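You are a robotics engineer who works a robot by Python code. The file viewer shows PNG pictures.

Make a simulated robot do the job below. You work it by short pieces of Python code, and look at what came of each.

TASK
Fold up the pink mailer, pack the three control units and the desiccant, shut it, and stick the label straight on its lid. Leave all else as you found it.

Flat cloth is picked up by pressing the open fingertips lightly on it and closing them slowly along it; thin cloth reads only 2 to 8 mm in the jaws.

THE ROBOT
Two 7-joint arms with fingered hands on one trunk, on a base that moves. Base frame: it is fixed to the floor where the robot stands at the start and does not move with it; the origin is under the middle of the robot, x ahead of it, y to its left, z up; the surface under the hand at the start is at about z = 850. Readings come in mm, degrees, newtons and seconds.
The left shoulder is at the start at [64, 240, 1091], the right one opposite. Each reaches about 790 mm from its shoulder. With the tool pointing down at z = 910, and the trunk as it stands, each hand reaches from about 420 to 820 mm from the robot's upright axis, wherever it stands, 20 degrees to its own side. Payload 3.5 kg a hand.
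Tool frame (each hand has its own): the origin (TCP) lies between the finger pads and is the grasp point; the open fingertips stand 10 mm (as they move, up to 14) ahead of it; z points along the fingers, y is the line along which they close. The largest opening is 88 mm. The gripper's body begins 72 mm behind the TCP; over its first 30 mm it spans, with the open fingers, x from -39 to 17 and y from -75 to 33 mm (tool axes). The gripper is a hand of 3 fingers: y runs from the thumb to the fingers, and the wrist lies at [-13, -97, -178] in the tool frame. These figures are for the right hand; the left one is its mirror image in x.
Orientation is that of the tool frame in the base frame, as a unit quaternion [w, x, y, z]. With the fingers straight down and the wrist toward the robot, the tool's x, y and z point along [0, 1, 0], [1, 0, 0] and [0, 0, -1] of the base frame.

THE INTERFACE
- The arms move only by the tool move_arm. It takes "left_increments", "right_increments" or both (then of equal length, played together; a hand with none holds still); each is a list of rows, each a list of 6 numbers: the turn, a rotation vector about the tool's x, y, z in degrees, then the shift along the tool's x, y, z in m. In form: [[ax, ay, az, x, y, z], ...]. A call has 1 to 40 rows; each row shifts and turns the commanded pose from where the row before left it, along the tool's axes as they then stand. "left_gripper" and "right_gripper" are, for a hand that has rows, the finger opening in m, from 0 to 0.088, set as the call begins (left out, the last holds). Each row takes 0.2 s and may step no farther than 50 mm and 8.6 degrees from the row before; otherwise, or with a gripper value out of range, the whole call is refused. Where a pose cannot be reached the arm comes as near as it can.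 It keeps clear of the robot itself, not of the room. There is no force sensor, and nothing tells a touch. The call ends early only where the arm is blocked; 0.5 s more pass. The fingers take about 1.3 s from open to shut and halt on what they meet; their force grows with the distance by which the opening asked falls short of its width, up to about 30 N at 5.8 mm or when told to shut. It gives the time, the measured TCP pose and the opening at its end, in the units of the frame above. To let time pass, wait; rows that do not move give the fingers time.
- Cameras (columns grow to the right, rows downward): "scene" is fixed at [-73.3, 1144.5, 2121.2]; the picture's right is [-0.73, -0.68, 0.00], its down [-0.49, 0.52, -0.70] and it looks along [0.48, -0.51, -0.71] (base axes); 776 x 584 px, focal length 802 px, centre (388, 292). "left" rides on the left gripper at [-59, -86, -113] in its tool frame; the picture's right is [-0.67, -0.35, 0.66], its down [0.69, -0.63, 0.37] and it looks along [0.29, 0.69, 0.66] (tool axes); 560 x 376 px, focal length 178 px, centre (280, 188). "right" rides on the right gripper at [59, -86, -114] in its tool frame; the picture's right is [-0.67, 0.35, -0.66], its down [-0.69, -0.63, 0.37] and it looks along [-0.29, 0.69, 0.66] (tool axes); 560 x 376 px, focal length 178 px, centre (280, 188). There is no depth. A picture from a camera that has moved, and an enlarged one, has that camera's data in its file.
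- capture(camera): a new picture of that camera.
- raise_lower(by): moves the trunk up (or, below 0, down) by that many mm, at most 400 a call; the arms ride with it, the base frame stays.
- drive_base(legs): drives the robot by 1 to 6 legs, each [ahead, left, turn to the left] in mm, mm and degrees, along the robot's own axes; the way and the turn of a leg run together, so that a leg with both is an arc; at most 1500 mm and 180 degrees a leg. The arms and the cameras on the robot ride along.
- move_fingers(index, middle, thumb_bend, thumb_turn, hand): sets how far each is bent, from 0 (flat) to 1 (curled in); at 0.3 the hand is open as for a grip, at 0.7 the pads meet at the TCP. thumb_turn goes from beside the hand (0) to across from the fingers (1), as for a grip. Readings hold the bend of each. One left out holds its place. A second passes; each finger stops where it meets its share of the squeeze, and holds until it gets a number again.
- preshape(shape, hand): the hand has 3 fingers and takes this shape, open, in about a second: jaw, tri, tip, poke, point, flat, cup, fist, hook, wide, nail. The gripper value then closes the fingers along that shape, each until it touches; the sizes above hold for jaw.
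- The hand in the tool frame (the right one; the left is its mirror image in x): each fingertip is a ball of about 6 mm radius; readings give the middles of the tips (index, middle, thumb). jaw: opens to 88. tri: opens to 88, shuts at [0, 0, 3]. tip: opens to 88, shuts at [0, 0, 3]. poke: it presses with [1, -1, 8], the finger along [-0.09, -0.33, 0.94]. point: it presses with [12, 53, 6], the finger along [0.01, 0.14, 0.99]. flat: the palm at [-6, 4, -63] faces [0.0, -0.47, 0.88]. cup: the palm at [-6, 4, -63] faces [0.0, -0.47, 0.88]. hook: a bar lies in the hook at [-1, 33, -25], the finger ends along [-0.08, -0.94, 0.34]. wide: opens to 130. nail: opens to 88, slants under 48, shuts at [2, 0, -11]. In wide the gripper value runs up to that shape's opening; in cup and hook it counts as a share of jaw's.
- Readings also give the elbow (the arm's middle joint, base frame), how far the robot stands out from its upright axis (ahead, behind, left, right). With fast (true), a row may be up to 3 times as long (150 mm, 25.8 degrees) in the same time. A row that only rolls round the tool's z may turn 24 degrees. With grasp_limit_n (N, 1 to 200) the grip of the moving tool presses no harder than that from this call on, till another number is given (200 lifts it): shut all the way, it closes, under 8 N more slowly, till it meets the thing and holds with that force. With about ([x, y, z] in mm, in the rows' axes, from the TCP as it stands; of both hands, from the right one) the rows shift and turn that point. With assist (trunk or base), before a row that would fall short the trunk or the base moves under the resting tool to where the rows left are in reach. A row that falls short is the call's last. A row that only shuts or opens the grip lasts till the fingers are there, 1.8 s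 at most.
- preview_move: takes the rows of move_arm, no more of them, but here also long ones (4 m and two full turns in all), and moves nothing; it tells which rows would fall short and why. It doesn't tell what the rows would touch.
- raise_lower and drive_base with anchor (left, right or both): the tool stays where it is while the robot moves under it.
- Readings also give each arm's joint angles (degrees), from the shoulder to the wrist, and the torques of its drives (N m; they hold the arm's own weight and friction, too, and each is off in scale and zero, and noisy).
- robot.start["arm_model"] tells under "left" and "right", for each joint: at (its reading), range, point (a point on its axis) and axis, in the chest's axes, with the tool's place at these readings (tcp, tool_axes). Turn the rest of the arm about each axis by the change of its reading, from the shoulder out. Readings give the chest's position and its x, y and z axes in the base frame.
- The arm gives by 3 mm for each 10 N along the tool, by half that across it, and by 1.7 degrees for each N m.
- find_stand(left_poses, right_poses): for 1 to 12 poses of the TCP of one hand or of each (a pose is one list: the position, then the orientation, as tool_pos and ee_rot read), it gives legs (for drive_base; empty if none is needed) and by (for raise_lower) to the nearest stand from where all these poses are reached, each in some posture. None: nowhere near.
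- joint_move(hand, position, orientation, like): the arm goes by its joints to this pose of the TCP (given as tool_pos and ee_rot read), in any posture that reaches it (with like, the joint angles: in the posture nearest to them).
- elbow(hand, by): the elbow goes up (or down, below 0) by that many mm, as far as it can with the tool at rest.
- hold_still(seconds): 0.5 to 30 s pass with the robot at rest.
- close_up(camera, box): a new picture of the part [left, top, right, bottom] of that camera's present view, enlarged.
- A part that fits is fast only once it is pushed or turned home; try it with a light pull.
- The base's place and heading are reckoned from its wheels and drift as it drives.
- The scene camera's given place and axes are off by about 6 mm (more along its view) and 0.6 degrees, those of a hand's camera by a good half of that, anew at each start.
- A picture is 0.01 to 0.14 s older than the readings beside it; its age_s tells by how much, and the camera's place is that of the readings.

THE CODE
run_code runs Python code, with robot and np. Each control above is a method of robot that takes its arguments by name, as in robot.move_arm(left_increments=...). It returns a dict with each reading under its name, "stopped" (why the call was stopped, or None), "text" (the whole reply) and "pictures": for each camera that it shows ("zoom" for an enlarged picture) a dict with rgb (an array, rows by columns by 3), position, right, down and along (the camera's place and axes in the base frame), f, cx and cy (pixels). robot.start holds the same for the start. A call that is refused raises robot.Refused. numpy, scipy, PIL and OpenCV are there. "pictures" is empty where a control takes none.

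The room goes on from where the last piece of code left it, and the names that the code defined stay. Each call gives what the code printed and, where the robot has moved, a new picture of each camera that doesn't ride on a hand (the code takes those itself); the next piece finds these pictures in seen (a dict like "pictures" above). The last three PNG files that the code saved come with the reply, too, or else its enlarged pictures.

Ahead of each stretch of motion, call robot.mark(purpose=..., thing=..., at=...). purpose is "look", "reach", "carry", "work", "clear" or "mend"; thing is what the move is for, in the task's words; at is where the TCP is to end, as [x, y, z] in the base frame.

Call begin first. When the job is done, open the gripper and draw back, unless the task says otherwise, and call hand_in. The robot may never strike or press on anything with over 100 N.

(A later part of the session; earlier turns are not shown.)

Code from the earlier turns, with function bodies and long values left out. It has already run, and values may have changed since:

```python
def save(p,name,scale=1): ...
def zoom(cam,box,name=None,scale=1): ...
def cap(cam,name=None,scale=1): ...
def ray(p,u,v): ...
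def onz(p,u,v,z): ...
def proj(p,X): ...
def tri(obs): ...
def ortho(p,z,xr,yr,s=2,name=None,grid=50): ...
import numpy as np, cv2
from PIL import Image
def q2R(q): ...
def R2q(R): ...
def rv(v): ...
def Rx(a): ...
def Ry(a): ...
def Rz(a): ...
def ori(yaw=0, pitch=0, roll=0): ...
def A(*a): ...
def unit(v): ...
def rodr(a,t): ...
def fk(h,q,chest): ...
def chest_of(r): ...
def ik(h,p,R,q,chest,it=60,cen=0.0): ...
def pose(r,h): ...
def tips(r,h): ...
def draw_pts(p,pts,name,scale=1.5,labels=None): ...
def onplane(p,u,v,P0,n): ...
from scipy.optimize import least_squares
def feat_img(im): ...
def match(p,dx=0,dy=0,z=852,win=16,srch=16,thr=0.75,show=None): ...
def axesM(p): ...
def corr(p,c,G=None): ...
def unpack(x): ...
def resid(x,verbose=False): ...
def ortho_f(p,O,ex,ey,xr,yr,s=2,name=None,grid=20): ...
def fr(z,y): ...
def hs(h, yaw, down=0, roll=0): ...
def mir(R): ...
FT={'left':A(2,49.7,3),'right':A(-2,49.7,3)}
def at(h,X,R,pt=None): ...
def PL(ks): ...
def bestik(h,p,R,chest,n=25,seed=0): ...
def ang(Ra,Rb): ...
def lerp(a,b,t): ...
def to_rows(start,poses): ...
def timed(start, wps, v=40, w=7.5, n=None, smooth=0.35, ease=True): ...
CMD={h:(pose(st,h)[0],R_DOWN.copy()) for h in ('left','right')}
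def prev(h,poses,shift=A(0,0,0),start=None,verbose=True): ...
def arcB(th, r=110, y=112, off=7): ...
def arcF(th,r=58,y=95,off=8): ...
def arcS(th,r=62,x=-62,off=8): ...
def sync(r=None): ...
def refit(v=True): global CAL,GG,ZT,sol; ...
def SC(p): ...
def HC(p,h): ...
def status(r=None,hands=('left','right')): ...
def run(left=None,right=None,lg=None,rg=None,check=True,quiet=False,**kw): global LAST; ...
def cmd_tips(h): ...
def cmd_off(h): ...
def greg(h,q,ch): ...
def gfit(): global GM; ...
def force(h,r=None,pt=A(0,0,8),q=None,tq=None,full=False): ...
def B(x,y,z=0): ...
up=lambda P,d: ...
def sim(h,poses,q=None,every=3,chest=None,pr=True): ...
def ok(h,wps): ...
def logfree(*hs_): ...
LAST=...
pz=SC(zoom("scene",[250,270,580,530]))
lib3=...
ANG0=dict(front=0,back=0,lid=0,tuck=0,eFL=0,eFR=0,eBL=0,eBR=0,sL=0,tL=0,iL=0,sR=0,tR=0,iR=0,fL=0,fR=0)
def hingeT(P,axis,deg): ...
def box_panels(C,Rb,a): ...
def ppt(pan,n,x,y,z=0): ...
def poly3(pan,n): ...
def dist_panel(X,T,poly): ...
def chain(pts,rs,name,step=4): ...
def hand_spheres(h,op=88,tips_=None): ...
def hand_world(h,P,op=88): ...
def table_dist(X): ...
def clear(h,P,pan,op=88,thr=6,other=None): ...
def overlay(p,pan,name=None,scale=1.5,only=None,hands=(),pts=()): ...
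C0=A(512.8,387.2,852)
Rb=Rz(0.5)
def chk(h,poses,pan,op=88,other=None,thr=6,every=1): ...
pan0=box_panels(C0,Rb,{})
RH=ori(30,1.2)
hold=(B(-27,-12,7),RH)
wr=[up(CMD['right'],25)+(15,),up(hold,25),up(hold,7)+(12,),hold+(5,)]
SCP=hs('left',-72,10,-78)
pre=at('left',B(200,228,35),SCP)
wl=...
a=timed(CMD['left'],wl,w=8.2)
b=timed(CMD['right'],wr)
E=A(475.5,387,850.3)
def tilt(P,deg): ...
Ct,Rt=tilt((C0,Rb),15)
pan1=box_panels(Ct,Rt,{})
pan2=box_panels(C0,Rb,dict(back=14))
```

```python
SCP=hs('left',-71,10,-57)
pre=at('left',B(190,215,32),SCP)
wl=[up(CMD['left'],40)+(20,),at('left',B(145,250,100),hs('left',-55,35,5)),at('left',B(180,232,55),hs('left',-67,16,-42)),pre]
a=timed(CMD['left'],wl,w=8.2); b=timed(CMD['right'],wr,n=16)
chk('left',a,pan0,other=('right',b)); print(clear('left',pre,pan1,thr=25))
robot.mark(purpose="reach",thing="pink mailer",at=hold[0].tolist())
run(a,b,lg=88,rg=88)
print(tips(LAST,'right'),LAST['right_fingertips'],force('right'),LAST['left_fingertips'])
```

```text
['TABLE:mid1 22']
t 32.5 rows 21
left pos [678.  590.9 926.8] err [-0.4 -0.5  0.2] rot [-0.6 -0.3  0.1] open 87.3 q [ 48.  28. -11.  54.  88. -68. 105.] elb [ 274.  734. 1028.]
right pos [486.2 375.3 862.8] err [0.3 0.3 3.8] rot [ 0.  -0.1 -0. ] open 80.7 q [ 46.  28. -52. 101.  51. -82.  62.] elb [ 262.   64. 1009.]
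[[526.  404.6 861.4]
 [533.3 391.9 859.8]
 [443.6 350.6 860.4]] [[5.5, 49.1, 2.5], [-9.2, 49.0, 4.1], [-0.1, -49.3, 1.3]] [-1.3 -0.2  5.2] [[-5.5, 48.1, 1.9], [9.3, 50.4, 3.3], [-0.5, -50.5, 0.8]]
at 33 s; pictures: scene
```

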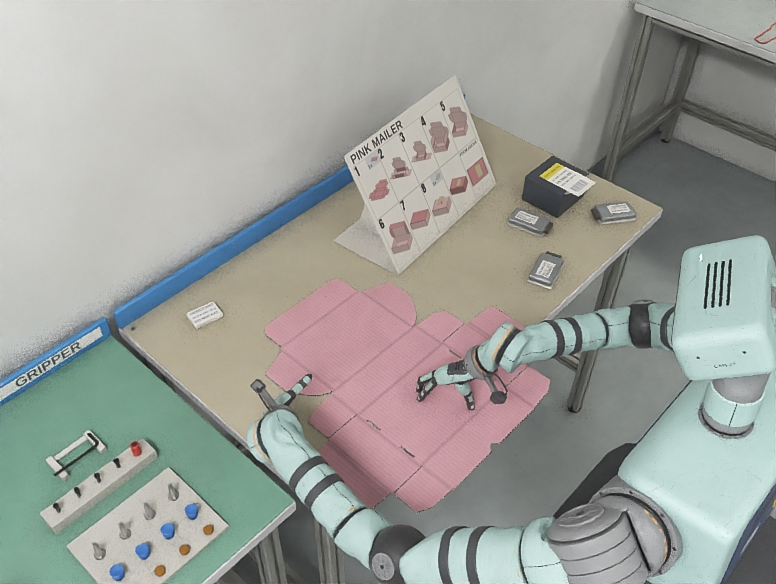

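```python
logfree('left')
robot.mark(purpose="work",thing="pink mailer",at=tilt(hold,15)[0].tolist())
run(right=[tilt(hold,d) for d in (1.5,4,7,10,13,15)])
print(tips(LAST,'right'),LAST['right_fingertips'],force('right'))
pz=SC(zoom("scene",[250,250,580,520])); overlay(pz,pan1,"o0.png")
pl=HC(cap('left'),'left'); overlay(pl,pan1,"l.png",2.2);
```

```text
t 34.3 rows 6
left pos [677.9 591.1 927.1] err [-0.5 -0.3  0.5] rot [-0.3 -0.4  0.2] open 87.3 q [ 48.  29. -11.  55.  88. -68. 105.] elb [ 276.  735. 1028.]
right pos [482.1 376.5 862. ] err [-1.2  1.6  0.6] rot [ 0.   0.3 -0. ] open 78.7 q [ 40.  28. -54. 108.  28. -77.  64.] elb [241.  54. 984.]
[[521.  405.8 870.8]
 [528.9 393.9 872.2]
 [440.9 352.4 850.2]] [[5.5, 49.1, 2.5], [-8.8, 50.1, 3.2], [0.5, -49.1, -0.2]] [-3.3 -1.3  3.4]
at 35 s; pictures: scene, o0.png, l.png
```

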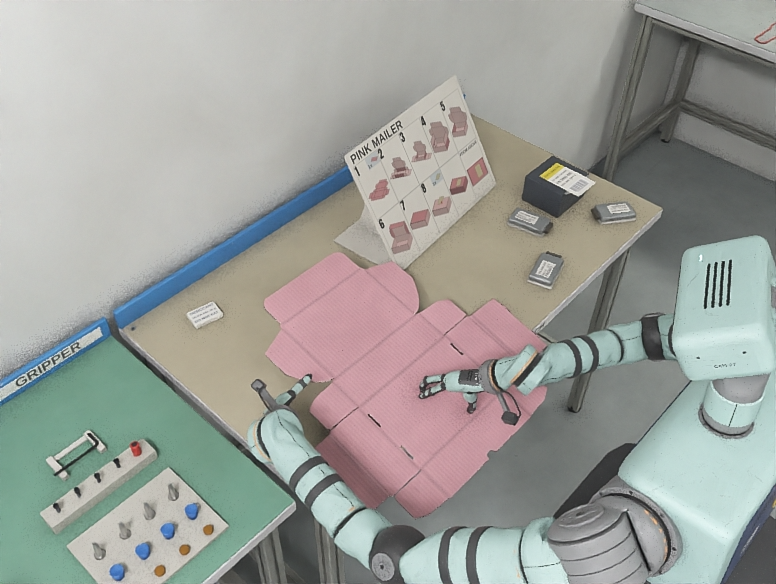

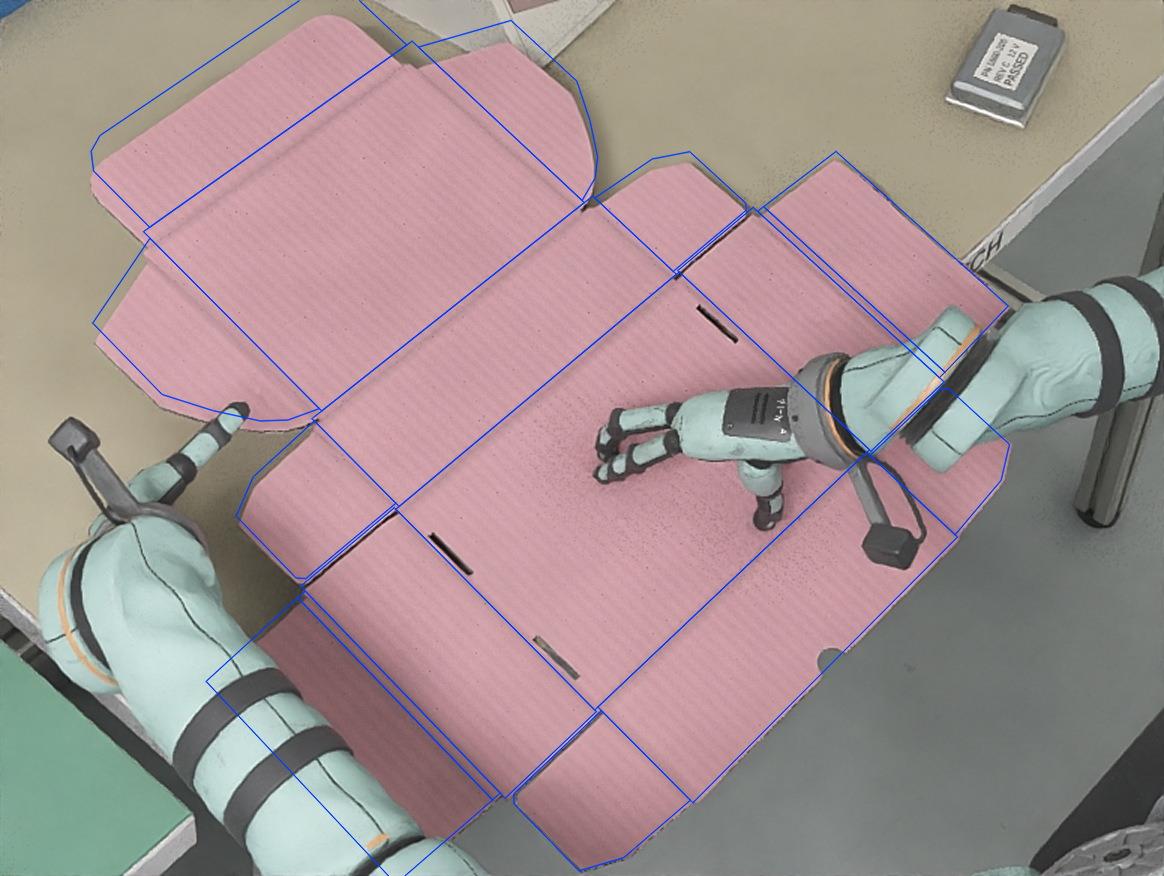

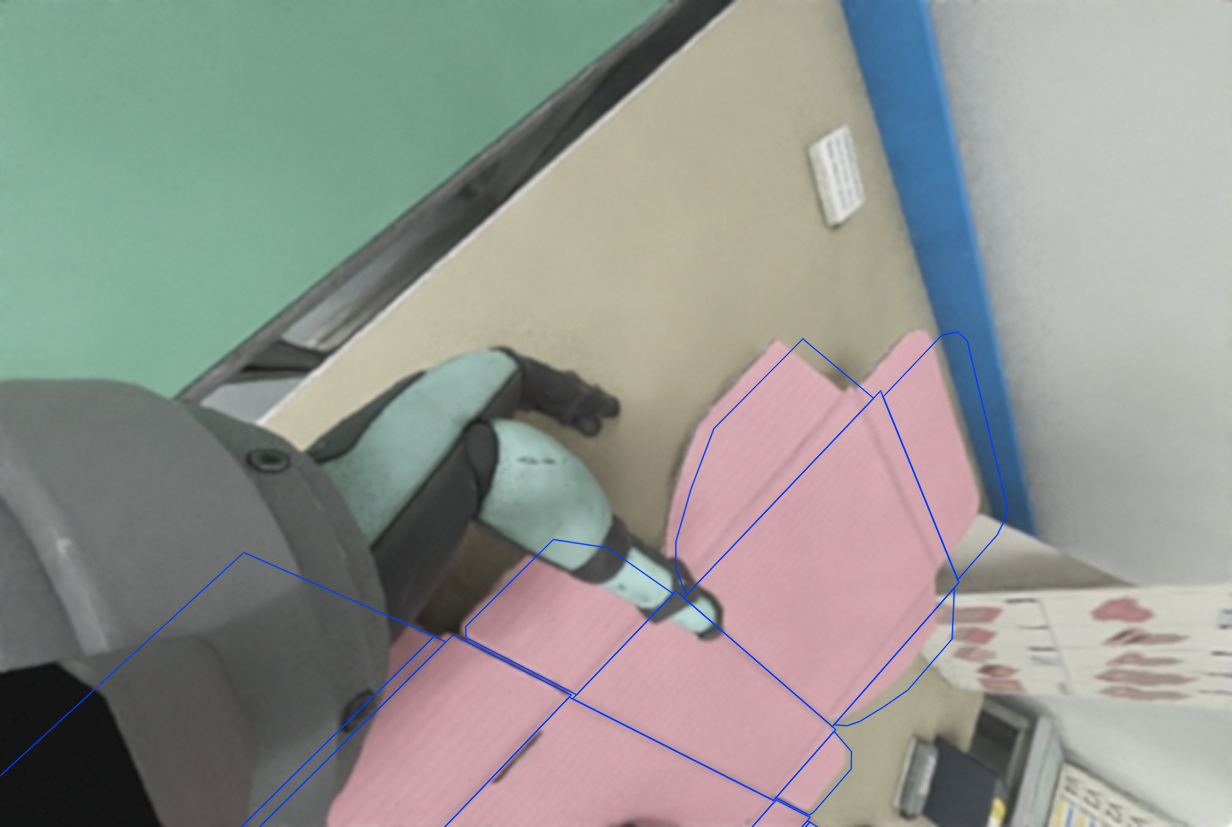

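```python
BOX=dict(x=512.8,y=387.2,z=852.,yaw=0.5,pitch=0.,roll=0.,**ANG0)
def PAN(b=None,**kw):
    b={**(b or BOX),**kw}; return box_panels(A(b['x'],b['y'],b['z']),Rz(b['yaw'])@Ry(-b['pitch'])@Rx(b['roll']),b)
def fitbox(obs,free,b0=None,sig=None):
    b0=dict(b0 or BOX); sig=sig or {}
    def res(x):
        pan=PAN(b0,**dict(zip(free,x))); r=[]
        for p,sc,L in obs:
            for n,px,py,u,v in L:
                X=ppt(pan,n,px,py); r+=list((proj(p,X)-A(u,v)/sc)*np.linalg.norm(X-p['position'])/p['f'])
        return np.r_[r,[(x[i]-b0[k])/sig.get(k,30) for i,k in enumerate(free)]]
    s=least_squares(res,[b0[k] for k in free],loss='soft_l1'); b0.update(dict(zip(free,map(float,s.x))))
    print({k:round(b0[k],1) for k in free},'res',s.fun[:-len(free)].round(1)); return b0
pz_=pz; pl_=pl
obs=[(pz,1.5,[('floor',43.3,122.1,451,554),('floor',-43.3,122.1,556,657),('floor',43.3,-122.1,717,324),('front',-156.5,125.3,695,802),('lid',316,117.3,144,247),('lid',316,-117.3,402,63),('fL',287,183,95,341),('lid',157.5,117.3,316,421),('lid',157.5,-117.3,589,205),('iR',76,-283,835,160)]),
(pl,2.2,[('fL',287,183,780,339),('lid',316,117.3,857,389),('floor',43.3,122.1,518,756)])]
b1=fitbox(obs,['x','y','z','yaw','pitch','back','lid','fL','sR'],dict(BOX,pitch=13,z=861))
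print(ppt(PAN(b1),'fL',200,165),ppt(PAN(b1),'eBL',139,202))
```

```text
{'x': 509.1, 'y': 387.8, 'z': 860.6, 'yaw': 0.5, 'pitch': 12.4, 'back': 4.3, 'lid': -5.9, 'fL': -1.2, 'sR': -1.2} res [-0.8  0.3  0.1  0.5  0.6 -0.8  1.5  0.3 -0.3 -0.4  5.8 -4.9 -1.1 -2.3  3.5 -3.8 -2.9  0.5 -0.1 -0.  -0.6 -0.2 -1.  -0.6 -0.8 -0. ]
[702.1 554.5 907. ] [642.1 591.  894.7]
at 35 s; pictures: none, as the robot has not moved
```

```python
BOX.update(x=511.5,y=387.6,yaw=0.5); C0=A(BOX['x'],BOX['y'],852); Rb=Rz(BOX['yaw'])
def LW(th,op=24,r=117,y=112):
    u=np.clip((th-18)/62,0,1); R=Rb@hs('left',-71-17*u,10-4*u,-57+(th-18)*(57/72))
    t=np.radians(th); off=op/2-1.6
    return B(81.7+r*np.cos(t)-off*np.sin(t),y,r*np.sin(t)+off*np.cos(t)),R
ins=at('left',B(212,158,19),SCP)
w1=timed(CMD['left'],[at('left',B(205,195,20),SCP),ins],v=20)
chk('left',w1,PAN(b1),thr=8); print('---')
ths=[20,24,30,37,44,51,58,65,72,79,86,93,100,107,113,118]
RH2=ori(30,-2.5); hold2=at('right',B(17,12,6-4.0),RH2)
for th in ths:
    P=LW(th); pn=PAN(back=th); print(th,P[0].round(),clear('left',P,pn,24,5,hand_world('right',hold2)),clear('right',hold2,{k:v for k,v in pn.items() if k!='floor'},88,8))
sim('left',w1+[LW(t) for t in ths],every=2); print(ok('left',w1+[LW(t) for t in ths])); print(ins[0])
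```

```text
---
20 [699. 501. 902.] ['lid:idx2 -2', 'fL:idx0 -9'] ['front:thb2 7', 'TABLE:mid2 -2']
24 [695. 501. 909.] ['lid:idx2 -2', 'fL:idx0 -9'] ['front:thb2 7', 'TABLE:mid2 -2']
30 [688. 501. 920.] ['lid:idx2 -2', 'fL:idx0 -9'] ['front:thb2 7', 'TABLE:mid2 -2']
37 [679. 501. 931.] ['lid:idx2 -1', 'fL:idx0 -9'] ['front:thb2 7', 'TABLE:mid2 -2']
44 [669. 501. 941.] ['lid:idx2 -1', 'fL:idx0 -9'] ['front:thb2 7', 'TABLE:mid2 -2']
51 [658. 501. 949.] ['lid:idx2 -1', 'fL:idx0 -9'] ['front:thb2 7', 'TABLE:mid2 -2']
58 [645. 501. 957.] ['lid:idx2 -1', 'fL:idx0 -8'] ['front:thb2 7', 'TABLE:mid2 -2']
65 [632. 501. 962.] ['lid:idx2 -0', 'fL:idx0 -6'] ['front:thb2 7', 'TABLE:mid2 -2']
72 [618. 501. 966.] ['lid:idx2 -0', 'fL:palm0 -5'] ['front:thb2 7', 'TABLE:mid2 -2']
79 [604. 500. 969.] ['lid:idx2 -0', 'fL:palm0 -6'] ['front:thb2 7', 'TABLE:mid2 -2']
86 [590. 500. 969.] ['lid:idx2 -0', 'fL:palm0 -5'] ['front:thb2 7', 'TABLE:mid2 -2']
93 [576. 500. 968.] ['lid:idx2 -0', 'fL:palm0 -5'] ['front:thb2 7', 'TABLE:mid2 -2']
100 [562. 500. 965.] ['lid:mid2 -0', 'fL:palm0 -4'] ['front:thb2 7', 'TABLE:mid2 -2']
107 [548. 500. 961.] ['lid:mid2 -1', 'fL:palm0 -4'] ['front:thb2 7', 'TABLE:mid2 -2']
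113 [537. 500. 956.] ['lid:mid2 -1', 'fL:palm0 -3'] ['front:thb2 7', 'TABLE:mid2 -2']
118 [528. 500. 950.] ['lid:mid2 -1', 'fL:palm0 -3'] ['front:thb2 7', 'TABLE:mid2 -2']
0 [ 50.  27. -11.  50.  88. -67. 102.] elb [ 283.  724. 1035.] 
2 [ 54.  24. -12.  44.  86. -64. 100.] elb [ 296.  701. 1042.] 
4 [ 55.  21. -12.  42.  84. -62. 100.] elb [ 301.  687. 1044.] 
6 [ 54.  18. -14.  46.  80. -57.  98.] elb [ 295.  675. 1031.] 
8 [ 48.  20. -13.  56.  81. -55.  90.] elb [ 277.  691. 1012.] 
10 [ 43.  21. -11.  65.  84. -53.  78.] elb [256. 703. 994.] 
12 [ 38.  21.  -9.  71.  90. -52.  62.] elb [235. 709. 977.] 
14 [ 33.  19.  -4.  75.  99. -54.  44.] elb [214. 706. 960.] 
16 [ 28.  15.  -0.  80. 104. -55.  29.] elb [187. 694. 939.] 
18 [ 23.  10.   5.  82. 111. -60.  12.] elb [162. 674. 923.] 
20 [ 21.   6.   9.  81. 117. -66.  -0.] elb [149. 656. 915.] 
every row is in reach
[699.6 534.9 913.6]
at 37 s; pictures: scene
```

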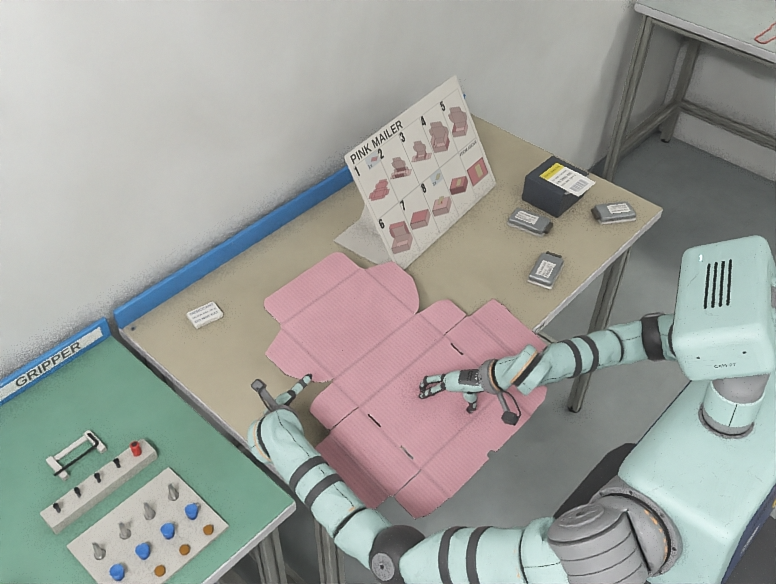

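```python
def LW(th,op=24,r=113,y=121):
    u=np.clip((th-18)/62,0,1); R=Rb@hs('left',-72-17*u,-1+9*u,-60+(th-18)*(60/72))
    t=np.radians(th); off=op/2-1.6
    return B(81.7+r*np.cos(t)-off*np.sin(t),y,r*np.sin(t)+off*np.cos(t)),R
for th in (22,40,60,80,100,118):
    print(th,clear('left',LW(th),PAN(back=th),24,5,hand_world('right',hold2)))
robot.mark(purpose="reach",thing="pink mailer",at=ins[0].tolist())
run(left=w1)
pl=HC(cap('left'),'left'); overlay(pl,PAN(b1),"l.png",2.2);
```

```text
22 ['lid:idx2 0', 'eBL:palm0 5', 'fL:idx2 -1', 'TABLE:mid0 1']
40 ['lid:idx2 1', 'fL:idx2 -1']
60 ['lid:idx2 0', 'fL:idx0 -1']
80 ['lid:idx2 -0', 'fL:idx2 -0']
100 ['lid:idx2 -0', 'fL:mid2 -0']
118 ['lid:mid2 -1', 'fL:mid2 -1']
t 38.7 rows 5
left pos [699.9 535.  912.7] err [ 0.3  0.1 -0.9] rot [-0.3 -0.4  0.1] open 87.3 q [ 54.  22. -14.  45.  84. -62. 102.] elb [ 297.  694. 1042.]
right pos [482.2 376.2 861.9] err [-1.1  1.3  0.5] rot [ 0.   0.3 -0. ] open 76.5 q [ 40.  28. -54. 108.  28. -77.  64.] elb [239.  51. 984.]
at 39 s; pictures: scene, l.png
```

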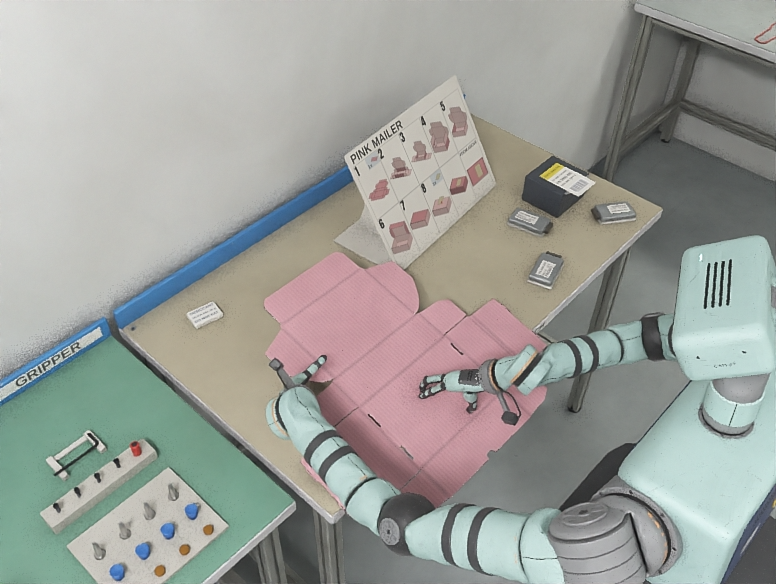

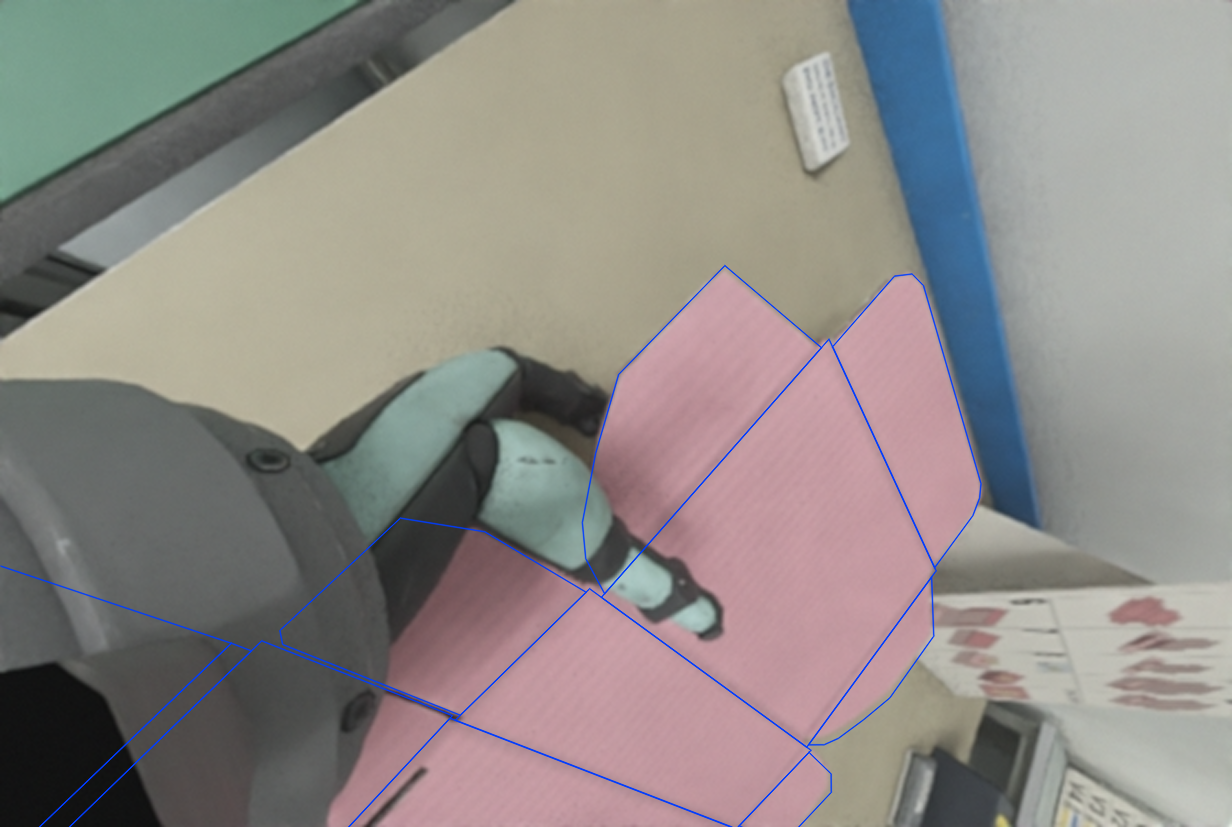

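```python
a=[CMD['left']]*2+timed(CMD['left'],[LW(28)],n=7,ease=True)
hold2=at('right',B(17,12,6-3.0),RH2)
b=[tilt(hold,15)]*2+[tilt(hold,d) for d in (13,10,7,4,1.5)]+[lerp(hold,hold2,0.5),hold2]
robot.mark(purpose="work",thing="pink mailer",at=LW(118)[0].tolist())
run(a,b,lg=24)
print(tips(LAST,'right'),LAST['right_fingertips'],force('right',pt=FT['right']),LAST['left_fingertips'],force('left'))
pz=SC(zoom("scene",[230,230,580,520])); overlay(pz,PAN(back=28),"o0.png")
pl=HC(cap('left'),'left'); overlay(pl,PAN(back=28),"l.png",2.2);
```

```text
t 42.4 rows 9
left pos [688.1 511.4 912.5] err [ 1.1  1.3 -1.7] rot [-0.1 -0.1  0.4] open 23.8 q [ 50.  18.  -8.  46.  91. -57.  86.] elb [ 285.  683. 1018.]
right pos [485.6 377.4 864.1] err [1.1 0.7 3.9] rot [ 0.4 -1.3 -0.2] open 82.0 q [ 48.  28. -52. 100.  54. -85.  63.] elb [ 271.   67. 1013.]
[[525.4 406.6 860.6]
 [533.6 393.5 860.3]
 [442.4 352.5 863.8]] [[5.5, 49.1, 2.5], [-9.9, 49.7, 2.8], [-0.1, -49.8, 1.3]] [-0.8 -2.6 10.9] [[-5.9, 18.8, 3.9], [9.2, 17.5, 3.5], [1.0, -19.1, 2.7]] [ 1.8  2.9 -2.3]
at 42 s; pictures: scene, o0.png, l.png
```

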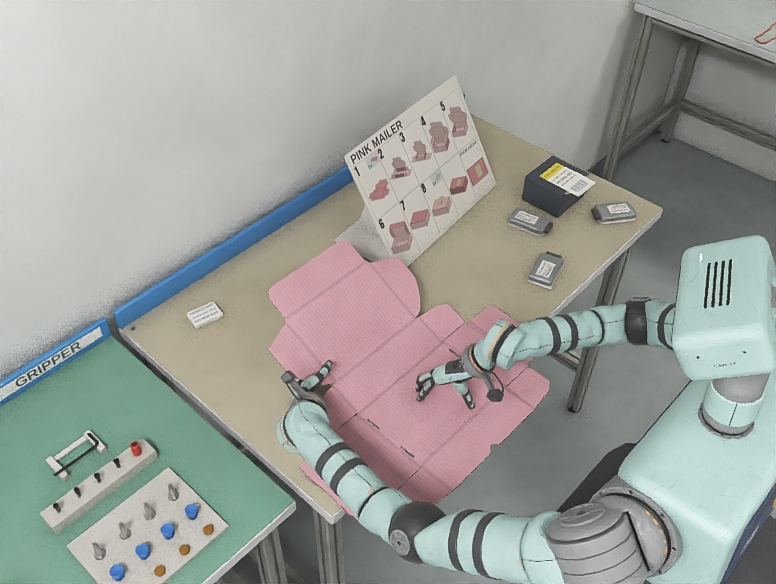

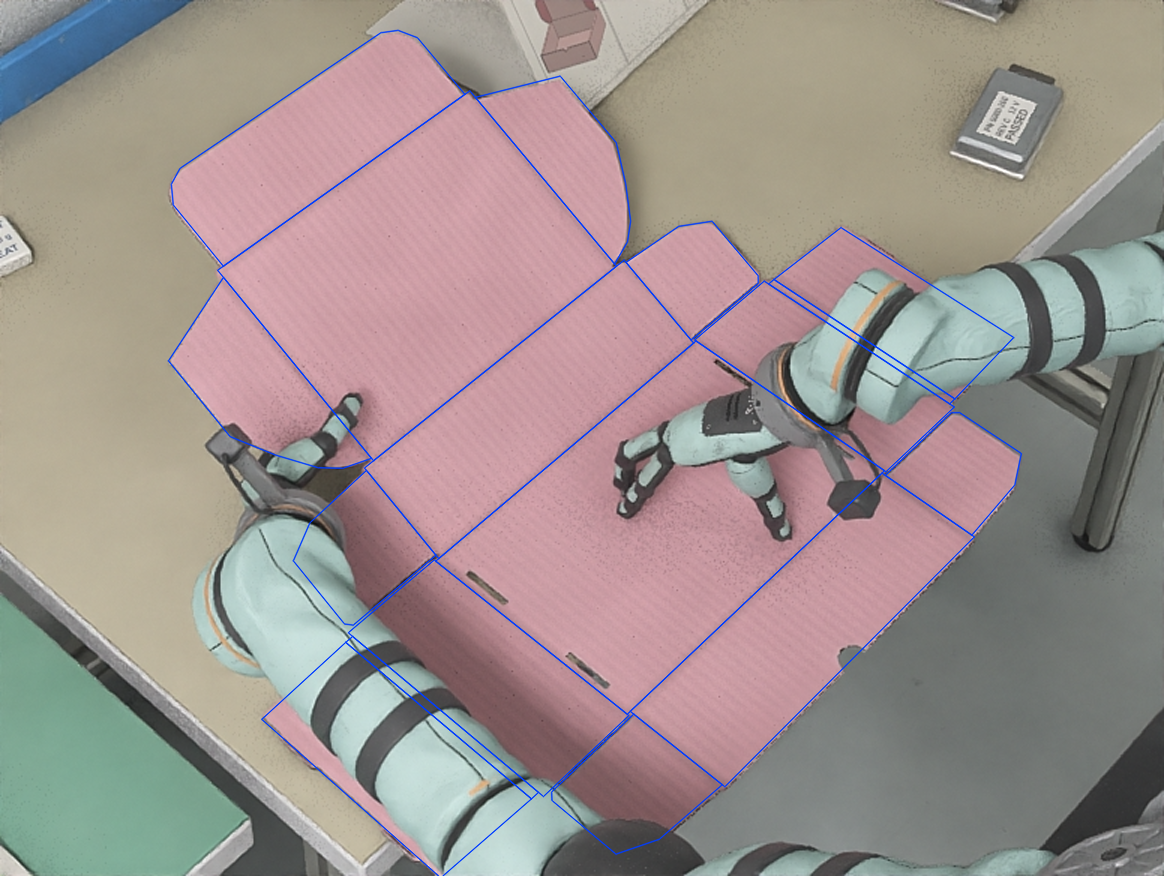

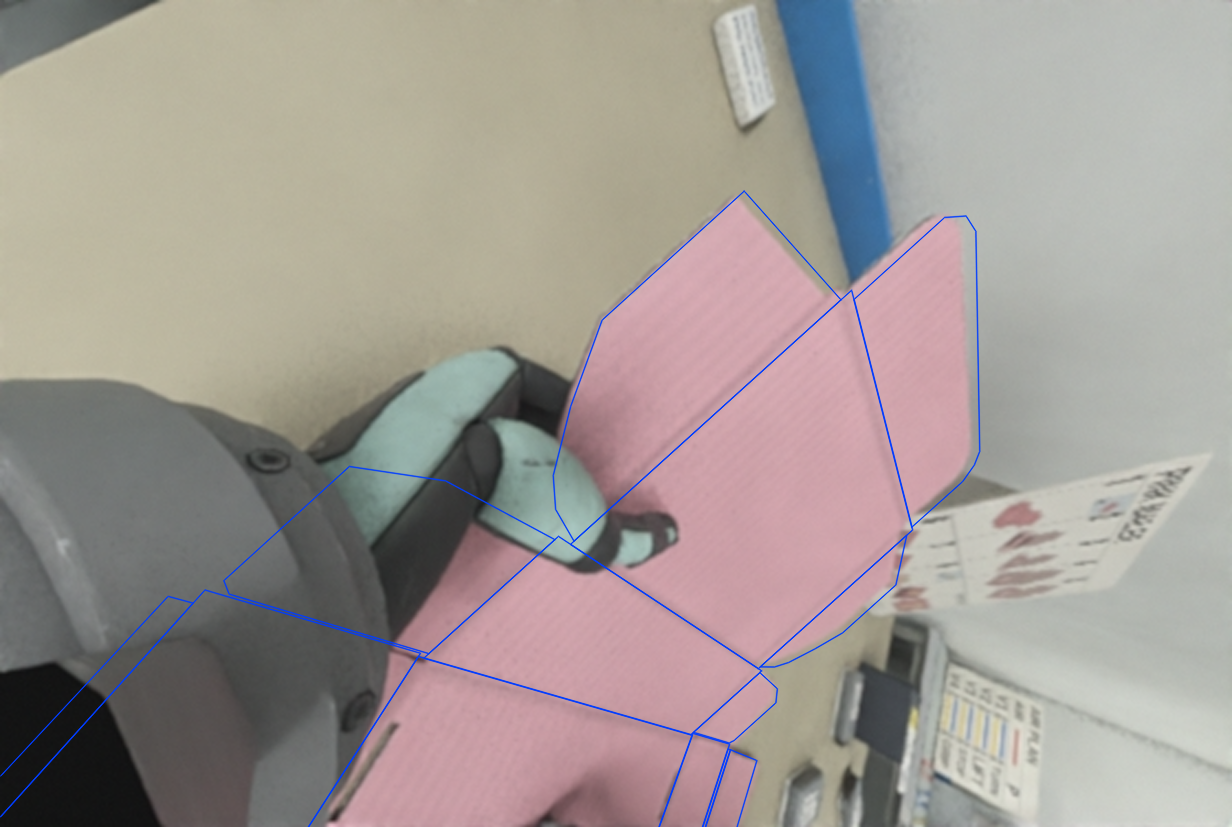

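```python
hold3=at('right',B(17,12,6-4.5),RH2)
ths=[31,37,44,51,58,65,72,79,86,93,100,106,110]
run([LW(t) for t in ths],[hold3])
print(tips(LAST,'right'),LAST['right_fingertips'],force('right',pt=FT['right']),LAST['left_fingertips'],force('left'))
pz=SC(zoom("scene",[270,210,600,520])); overlay(pz,PAN(back=110),"o0.png")
pl=HC(cap('left'),'left'); overlay(pl,PAN(back=110),"l.png",2.2);
```

```text
t 45.5 rows 13
left pos [543.6 508.1 955.1] err [-0.1 -0.8  0.5] rot [-0.1 -0.5  0.4] open 24.1 q [ 23.  12.   4.  81. 115. -61.   6.] elb [158. 682. 926.]
right pos [485.1 377.1 863. ] err [0.6 0.4 4.3] rot [ 0.5 -1.2  0. ] open 86.6 q [ 48.  27. -52.  99.  54. -85.  62.] elb [ 275.   69. 1013.]
[[524.8 406.4 859.4]
 [532.9 394.8 859.5]
 [442.  352.1 862.8]] [[5.5, 49.1, 2.5], [-8.6, 50.3, 2.5], [-0.1, -49.8, 1.3]] [-1.4 -1.9 10.7] [[-4.9, 18.0, 3.1], [8.8, 19.2, 3.5], [1.0, -19.1, 2.7]] [ 2.1 -0.3  2.1]
at 46 s; pictures: scene, o0.png, l.png
```

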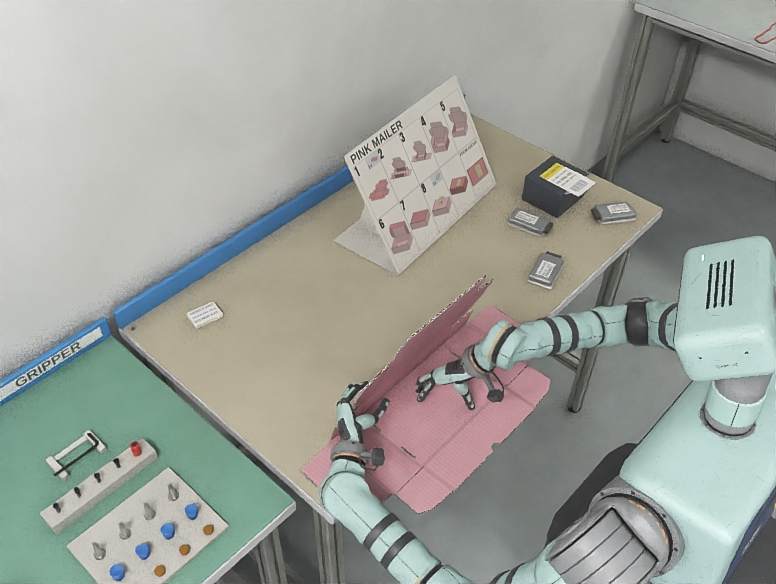

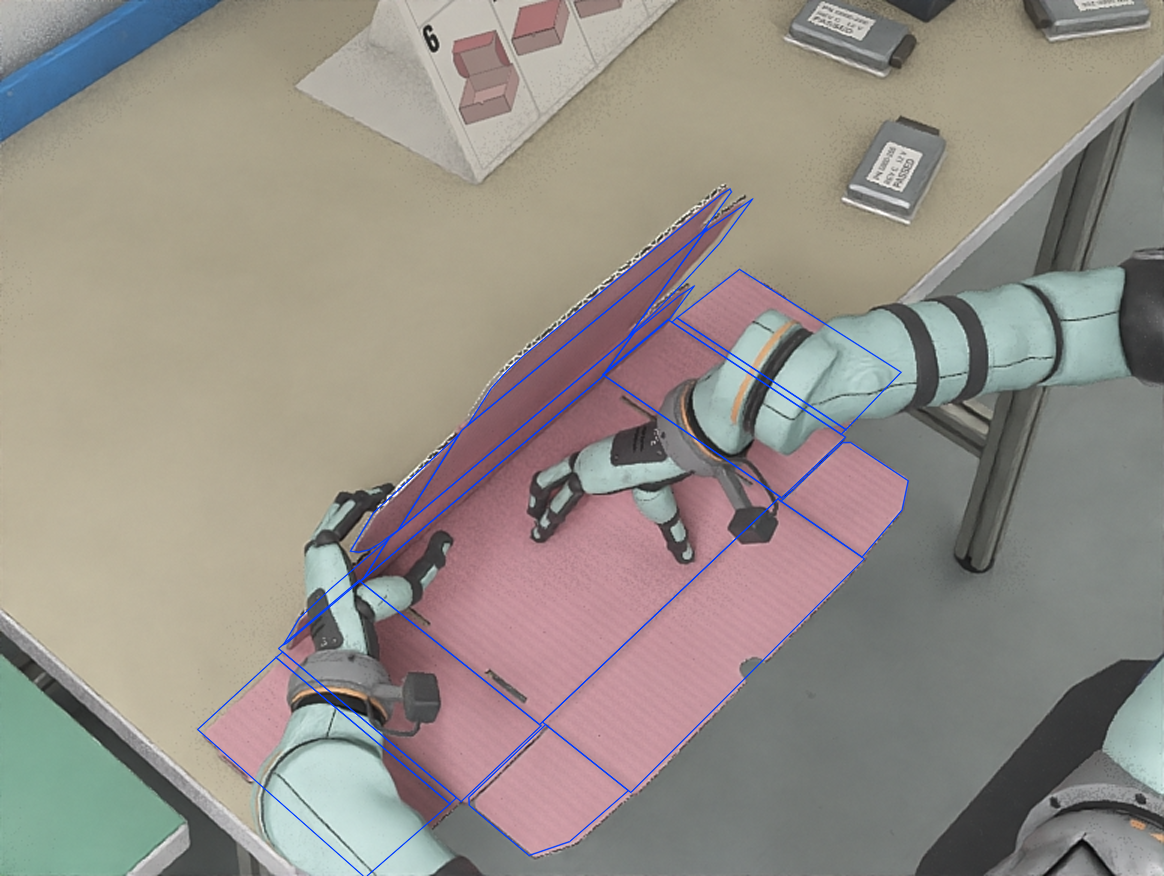

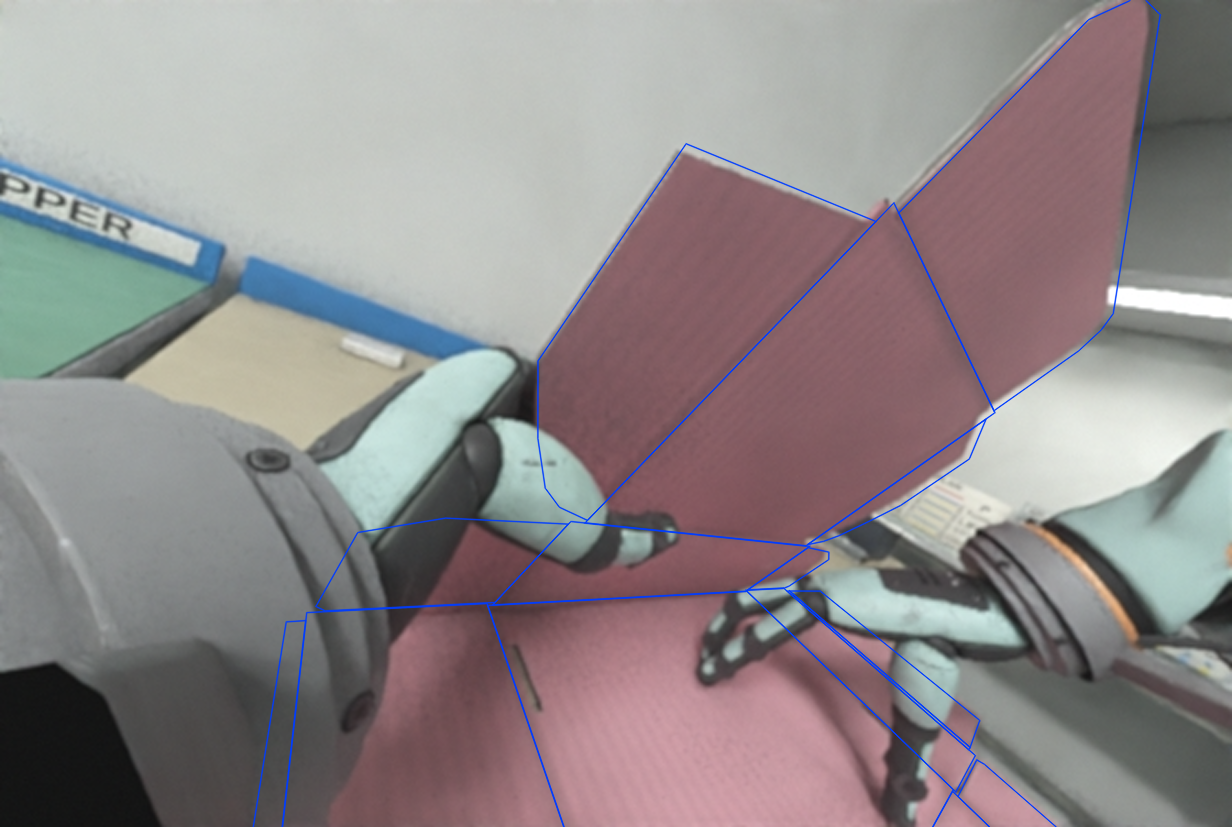

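```python
robot.mark(purpose="clear",thing="pink mailer",at=LW(104)[0].tolist())
run([LW(109),LW(107),LW(105),LW(104),LW(104)],lg=88)
print(LAST['left_fingertips'],force('left',pt=FT['left']))
X=(tips(LAST,'left')-C0)@Rb; print(X, np.degrees(np.arctan2(X[:,2],X[:,0]-81.7-6)))
pz=SC(zoom("scene",[270,210,600,520])); overlay(pz,PAN(back=90),"o0.png")
pl=HC(cap('left'),'left'); overlay(pl,PAN(back=90),"l.png",2.2);
```

```text
t 47.0 rows 5
left pos [555.2 507.5 958.3] err [ 0.5 -1.5 -0.8] rot [-0.4 -0.2  0. ] open 80.1 q [ 24.  14.   2.  81. 112. -59.  13.] elb [169. 691. 930.]
right pos [484.9 377.3 862.9] err [0.4 0.6 4.2] rot [ 0.5 -1.2  0. ] open 86.6 q [ 48.  27. -52. 100.  54. -85.  62.] elb [ 275.   69. 1013.]
[[-5.1, 46.3, 2.3], [9.2, 50.1, 2.5], [0.3, -51.2, 1.0]] [0.6 1.4 0. ]
[[ 89.1 116.1 120.4]
 [ 95.7 117.8 107.3]
 [ -5.3 119.   95.4]] [ 89.3  85.7 134.3]
at 48 s; pictures: scene, o0.png, l.png
```

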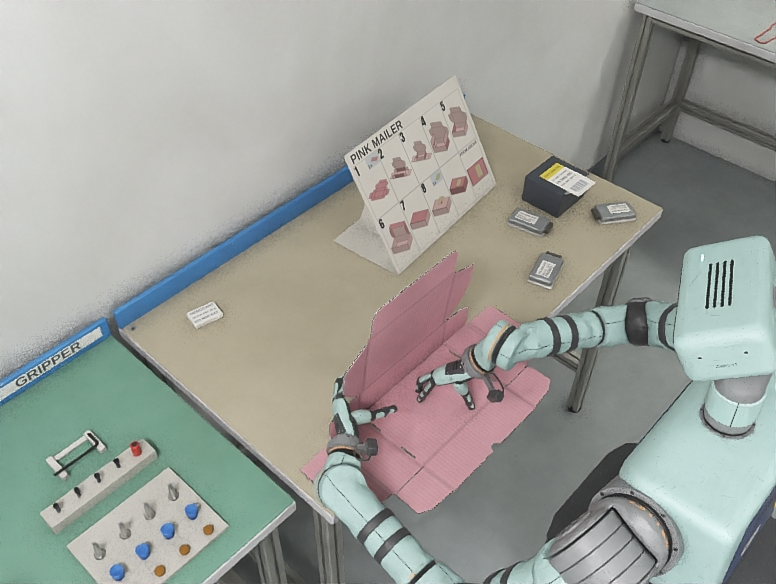

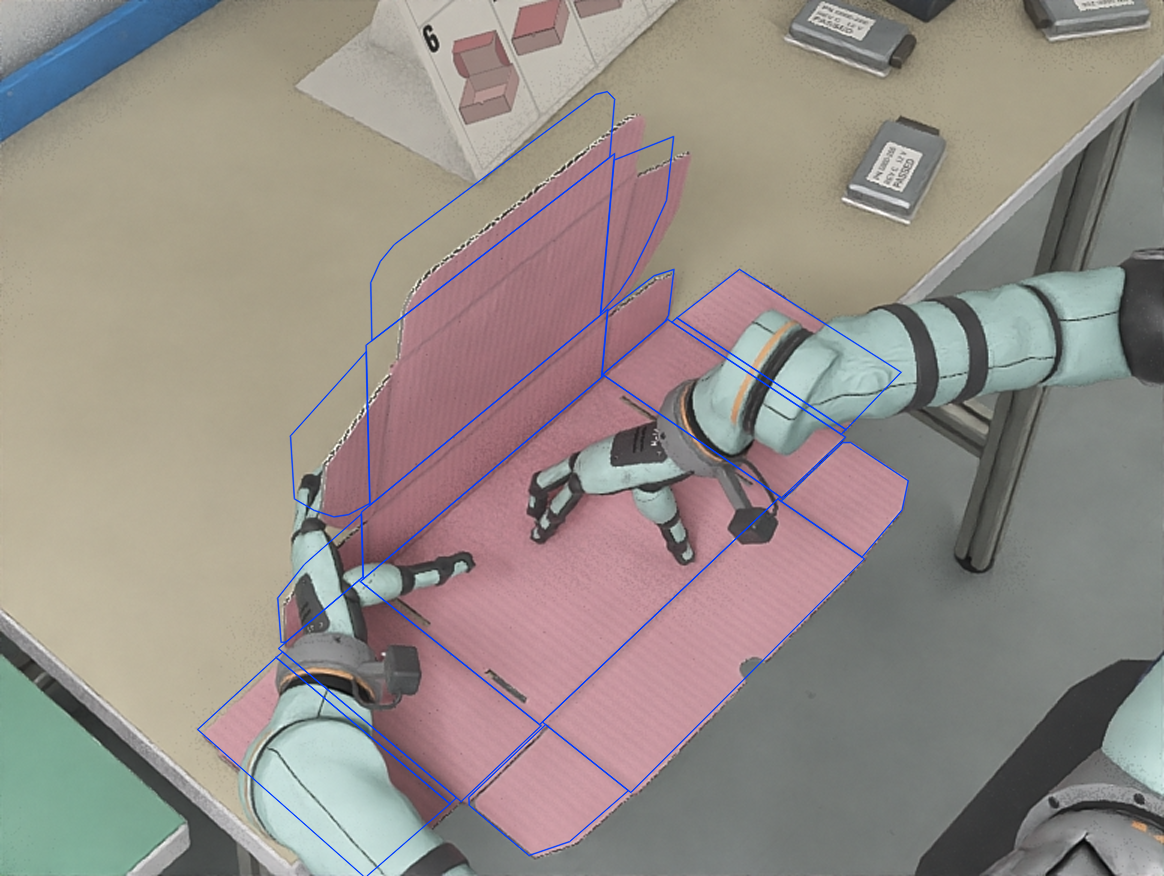

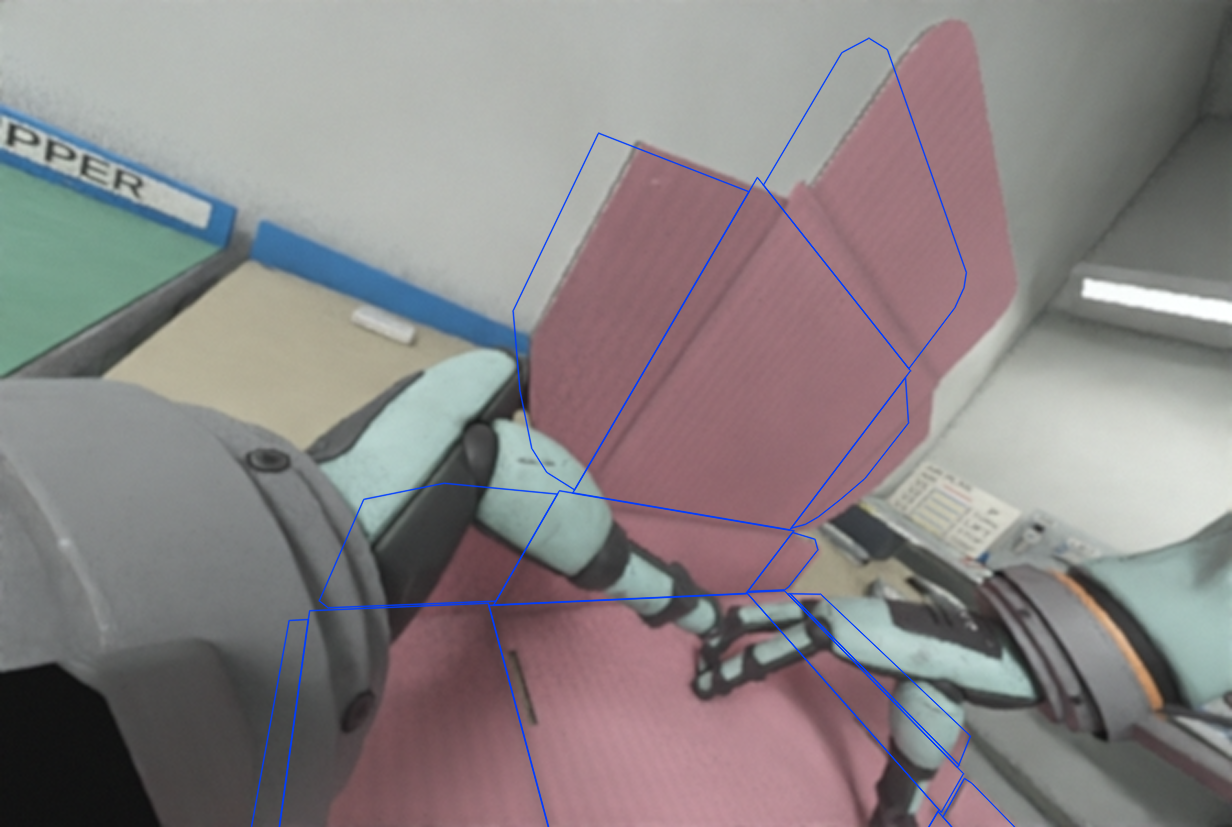

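```python
P=CMD['left']; P2_=(P[0]+Rb@A(30,28,-8),Rb@hs('left',-88,10,5))
run(timed(P,[(P[0]+Rb@A(20,8,0),P[1]),P2_],v=14))
print(LAST['left_fingertips'],force('left',pt=FT['left']))
pz=SC(zoom("scene",[270,210,600,520])); overlay(pz,PAN(back=90),"o0.png")
pl=HC(cap('left'),'left'); overlay(pl,PAN(back=90),"l.png",2.2);
```

```text
t 51.3 rows 5
left pos [584.9 536.7 950.2] err [ 0.4 -0.5 -0.9] rot [-0.2 -0.1  0.3] open 80.1 q [ 29.  19.   1.  75. 110. -58.  20.] elb [188. 716. 949.]
right pos [484.9 377.2 862.9] err [0.4 0.5 4.2] rot [ 0.5 -1.2  0. ] open 86.6 q [ 48.  27. -52. 100.  54. -85.  62.] elb [ 275.   69. 1013.]
[[-4.1, 38.1, 5.0], [9.2, 50.1, 2.5], [0.0, -50.1, 0.4]] [ 1.  -0.3  0.1]
at 52 s; pictures: scene, o0.png, l.png
```

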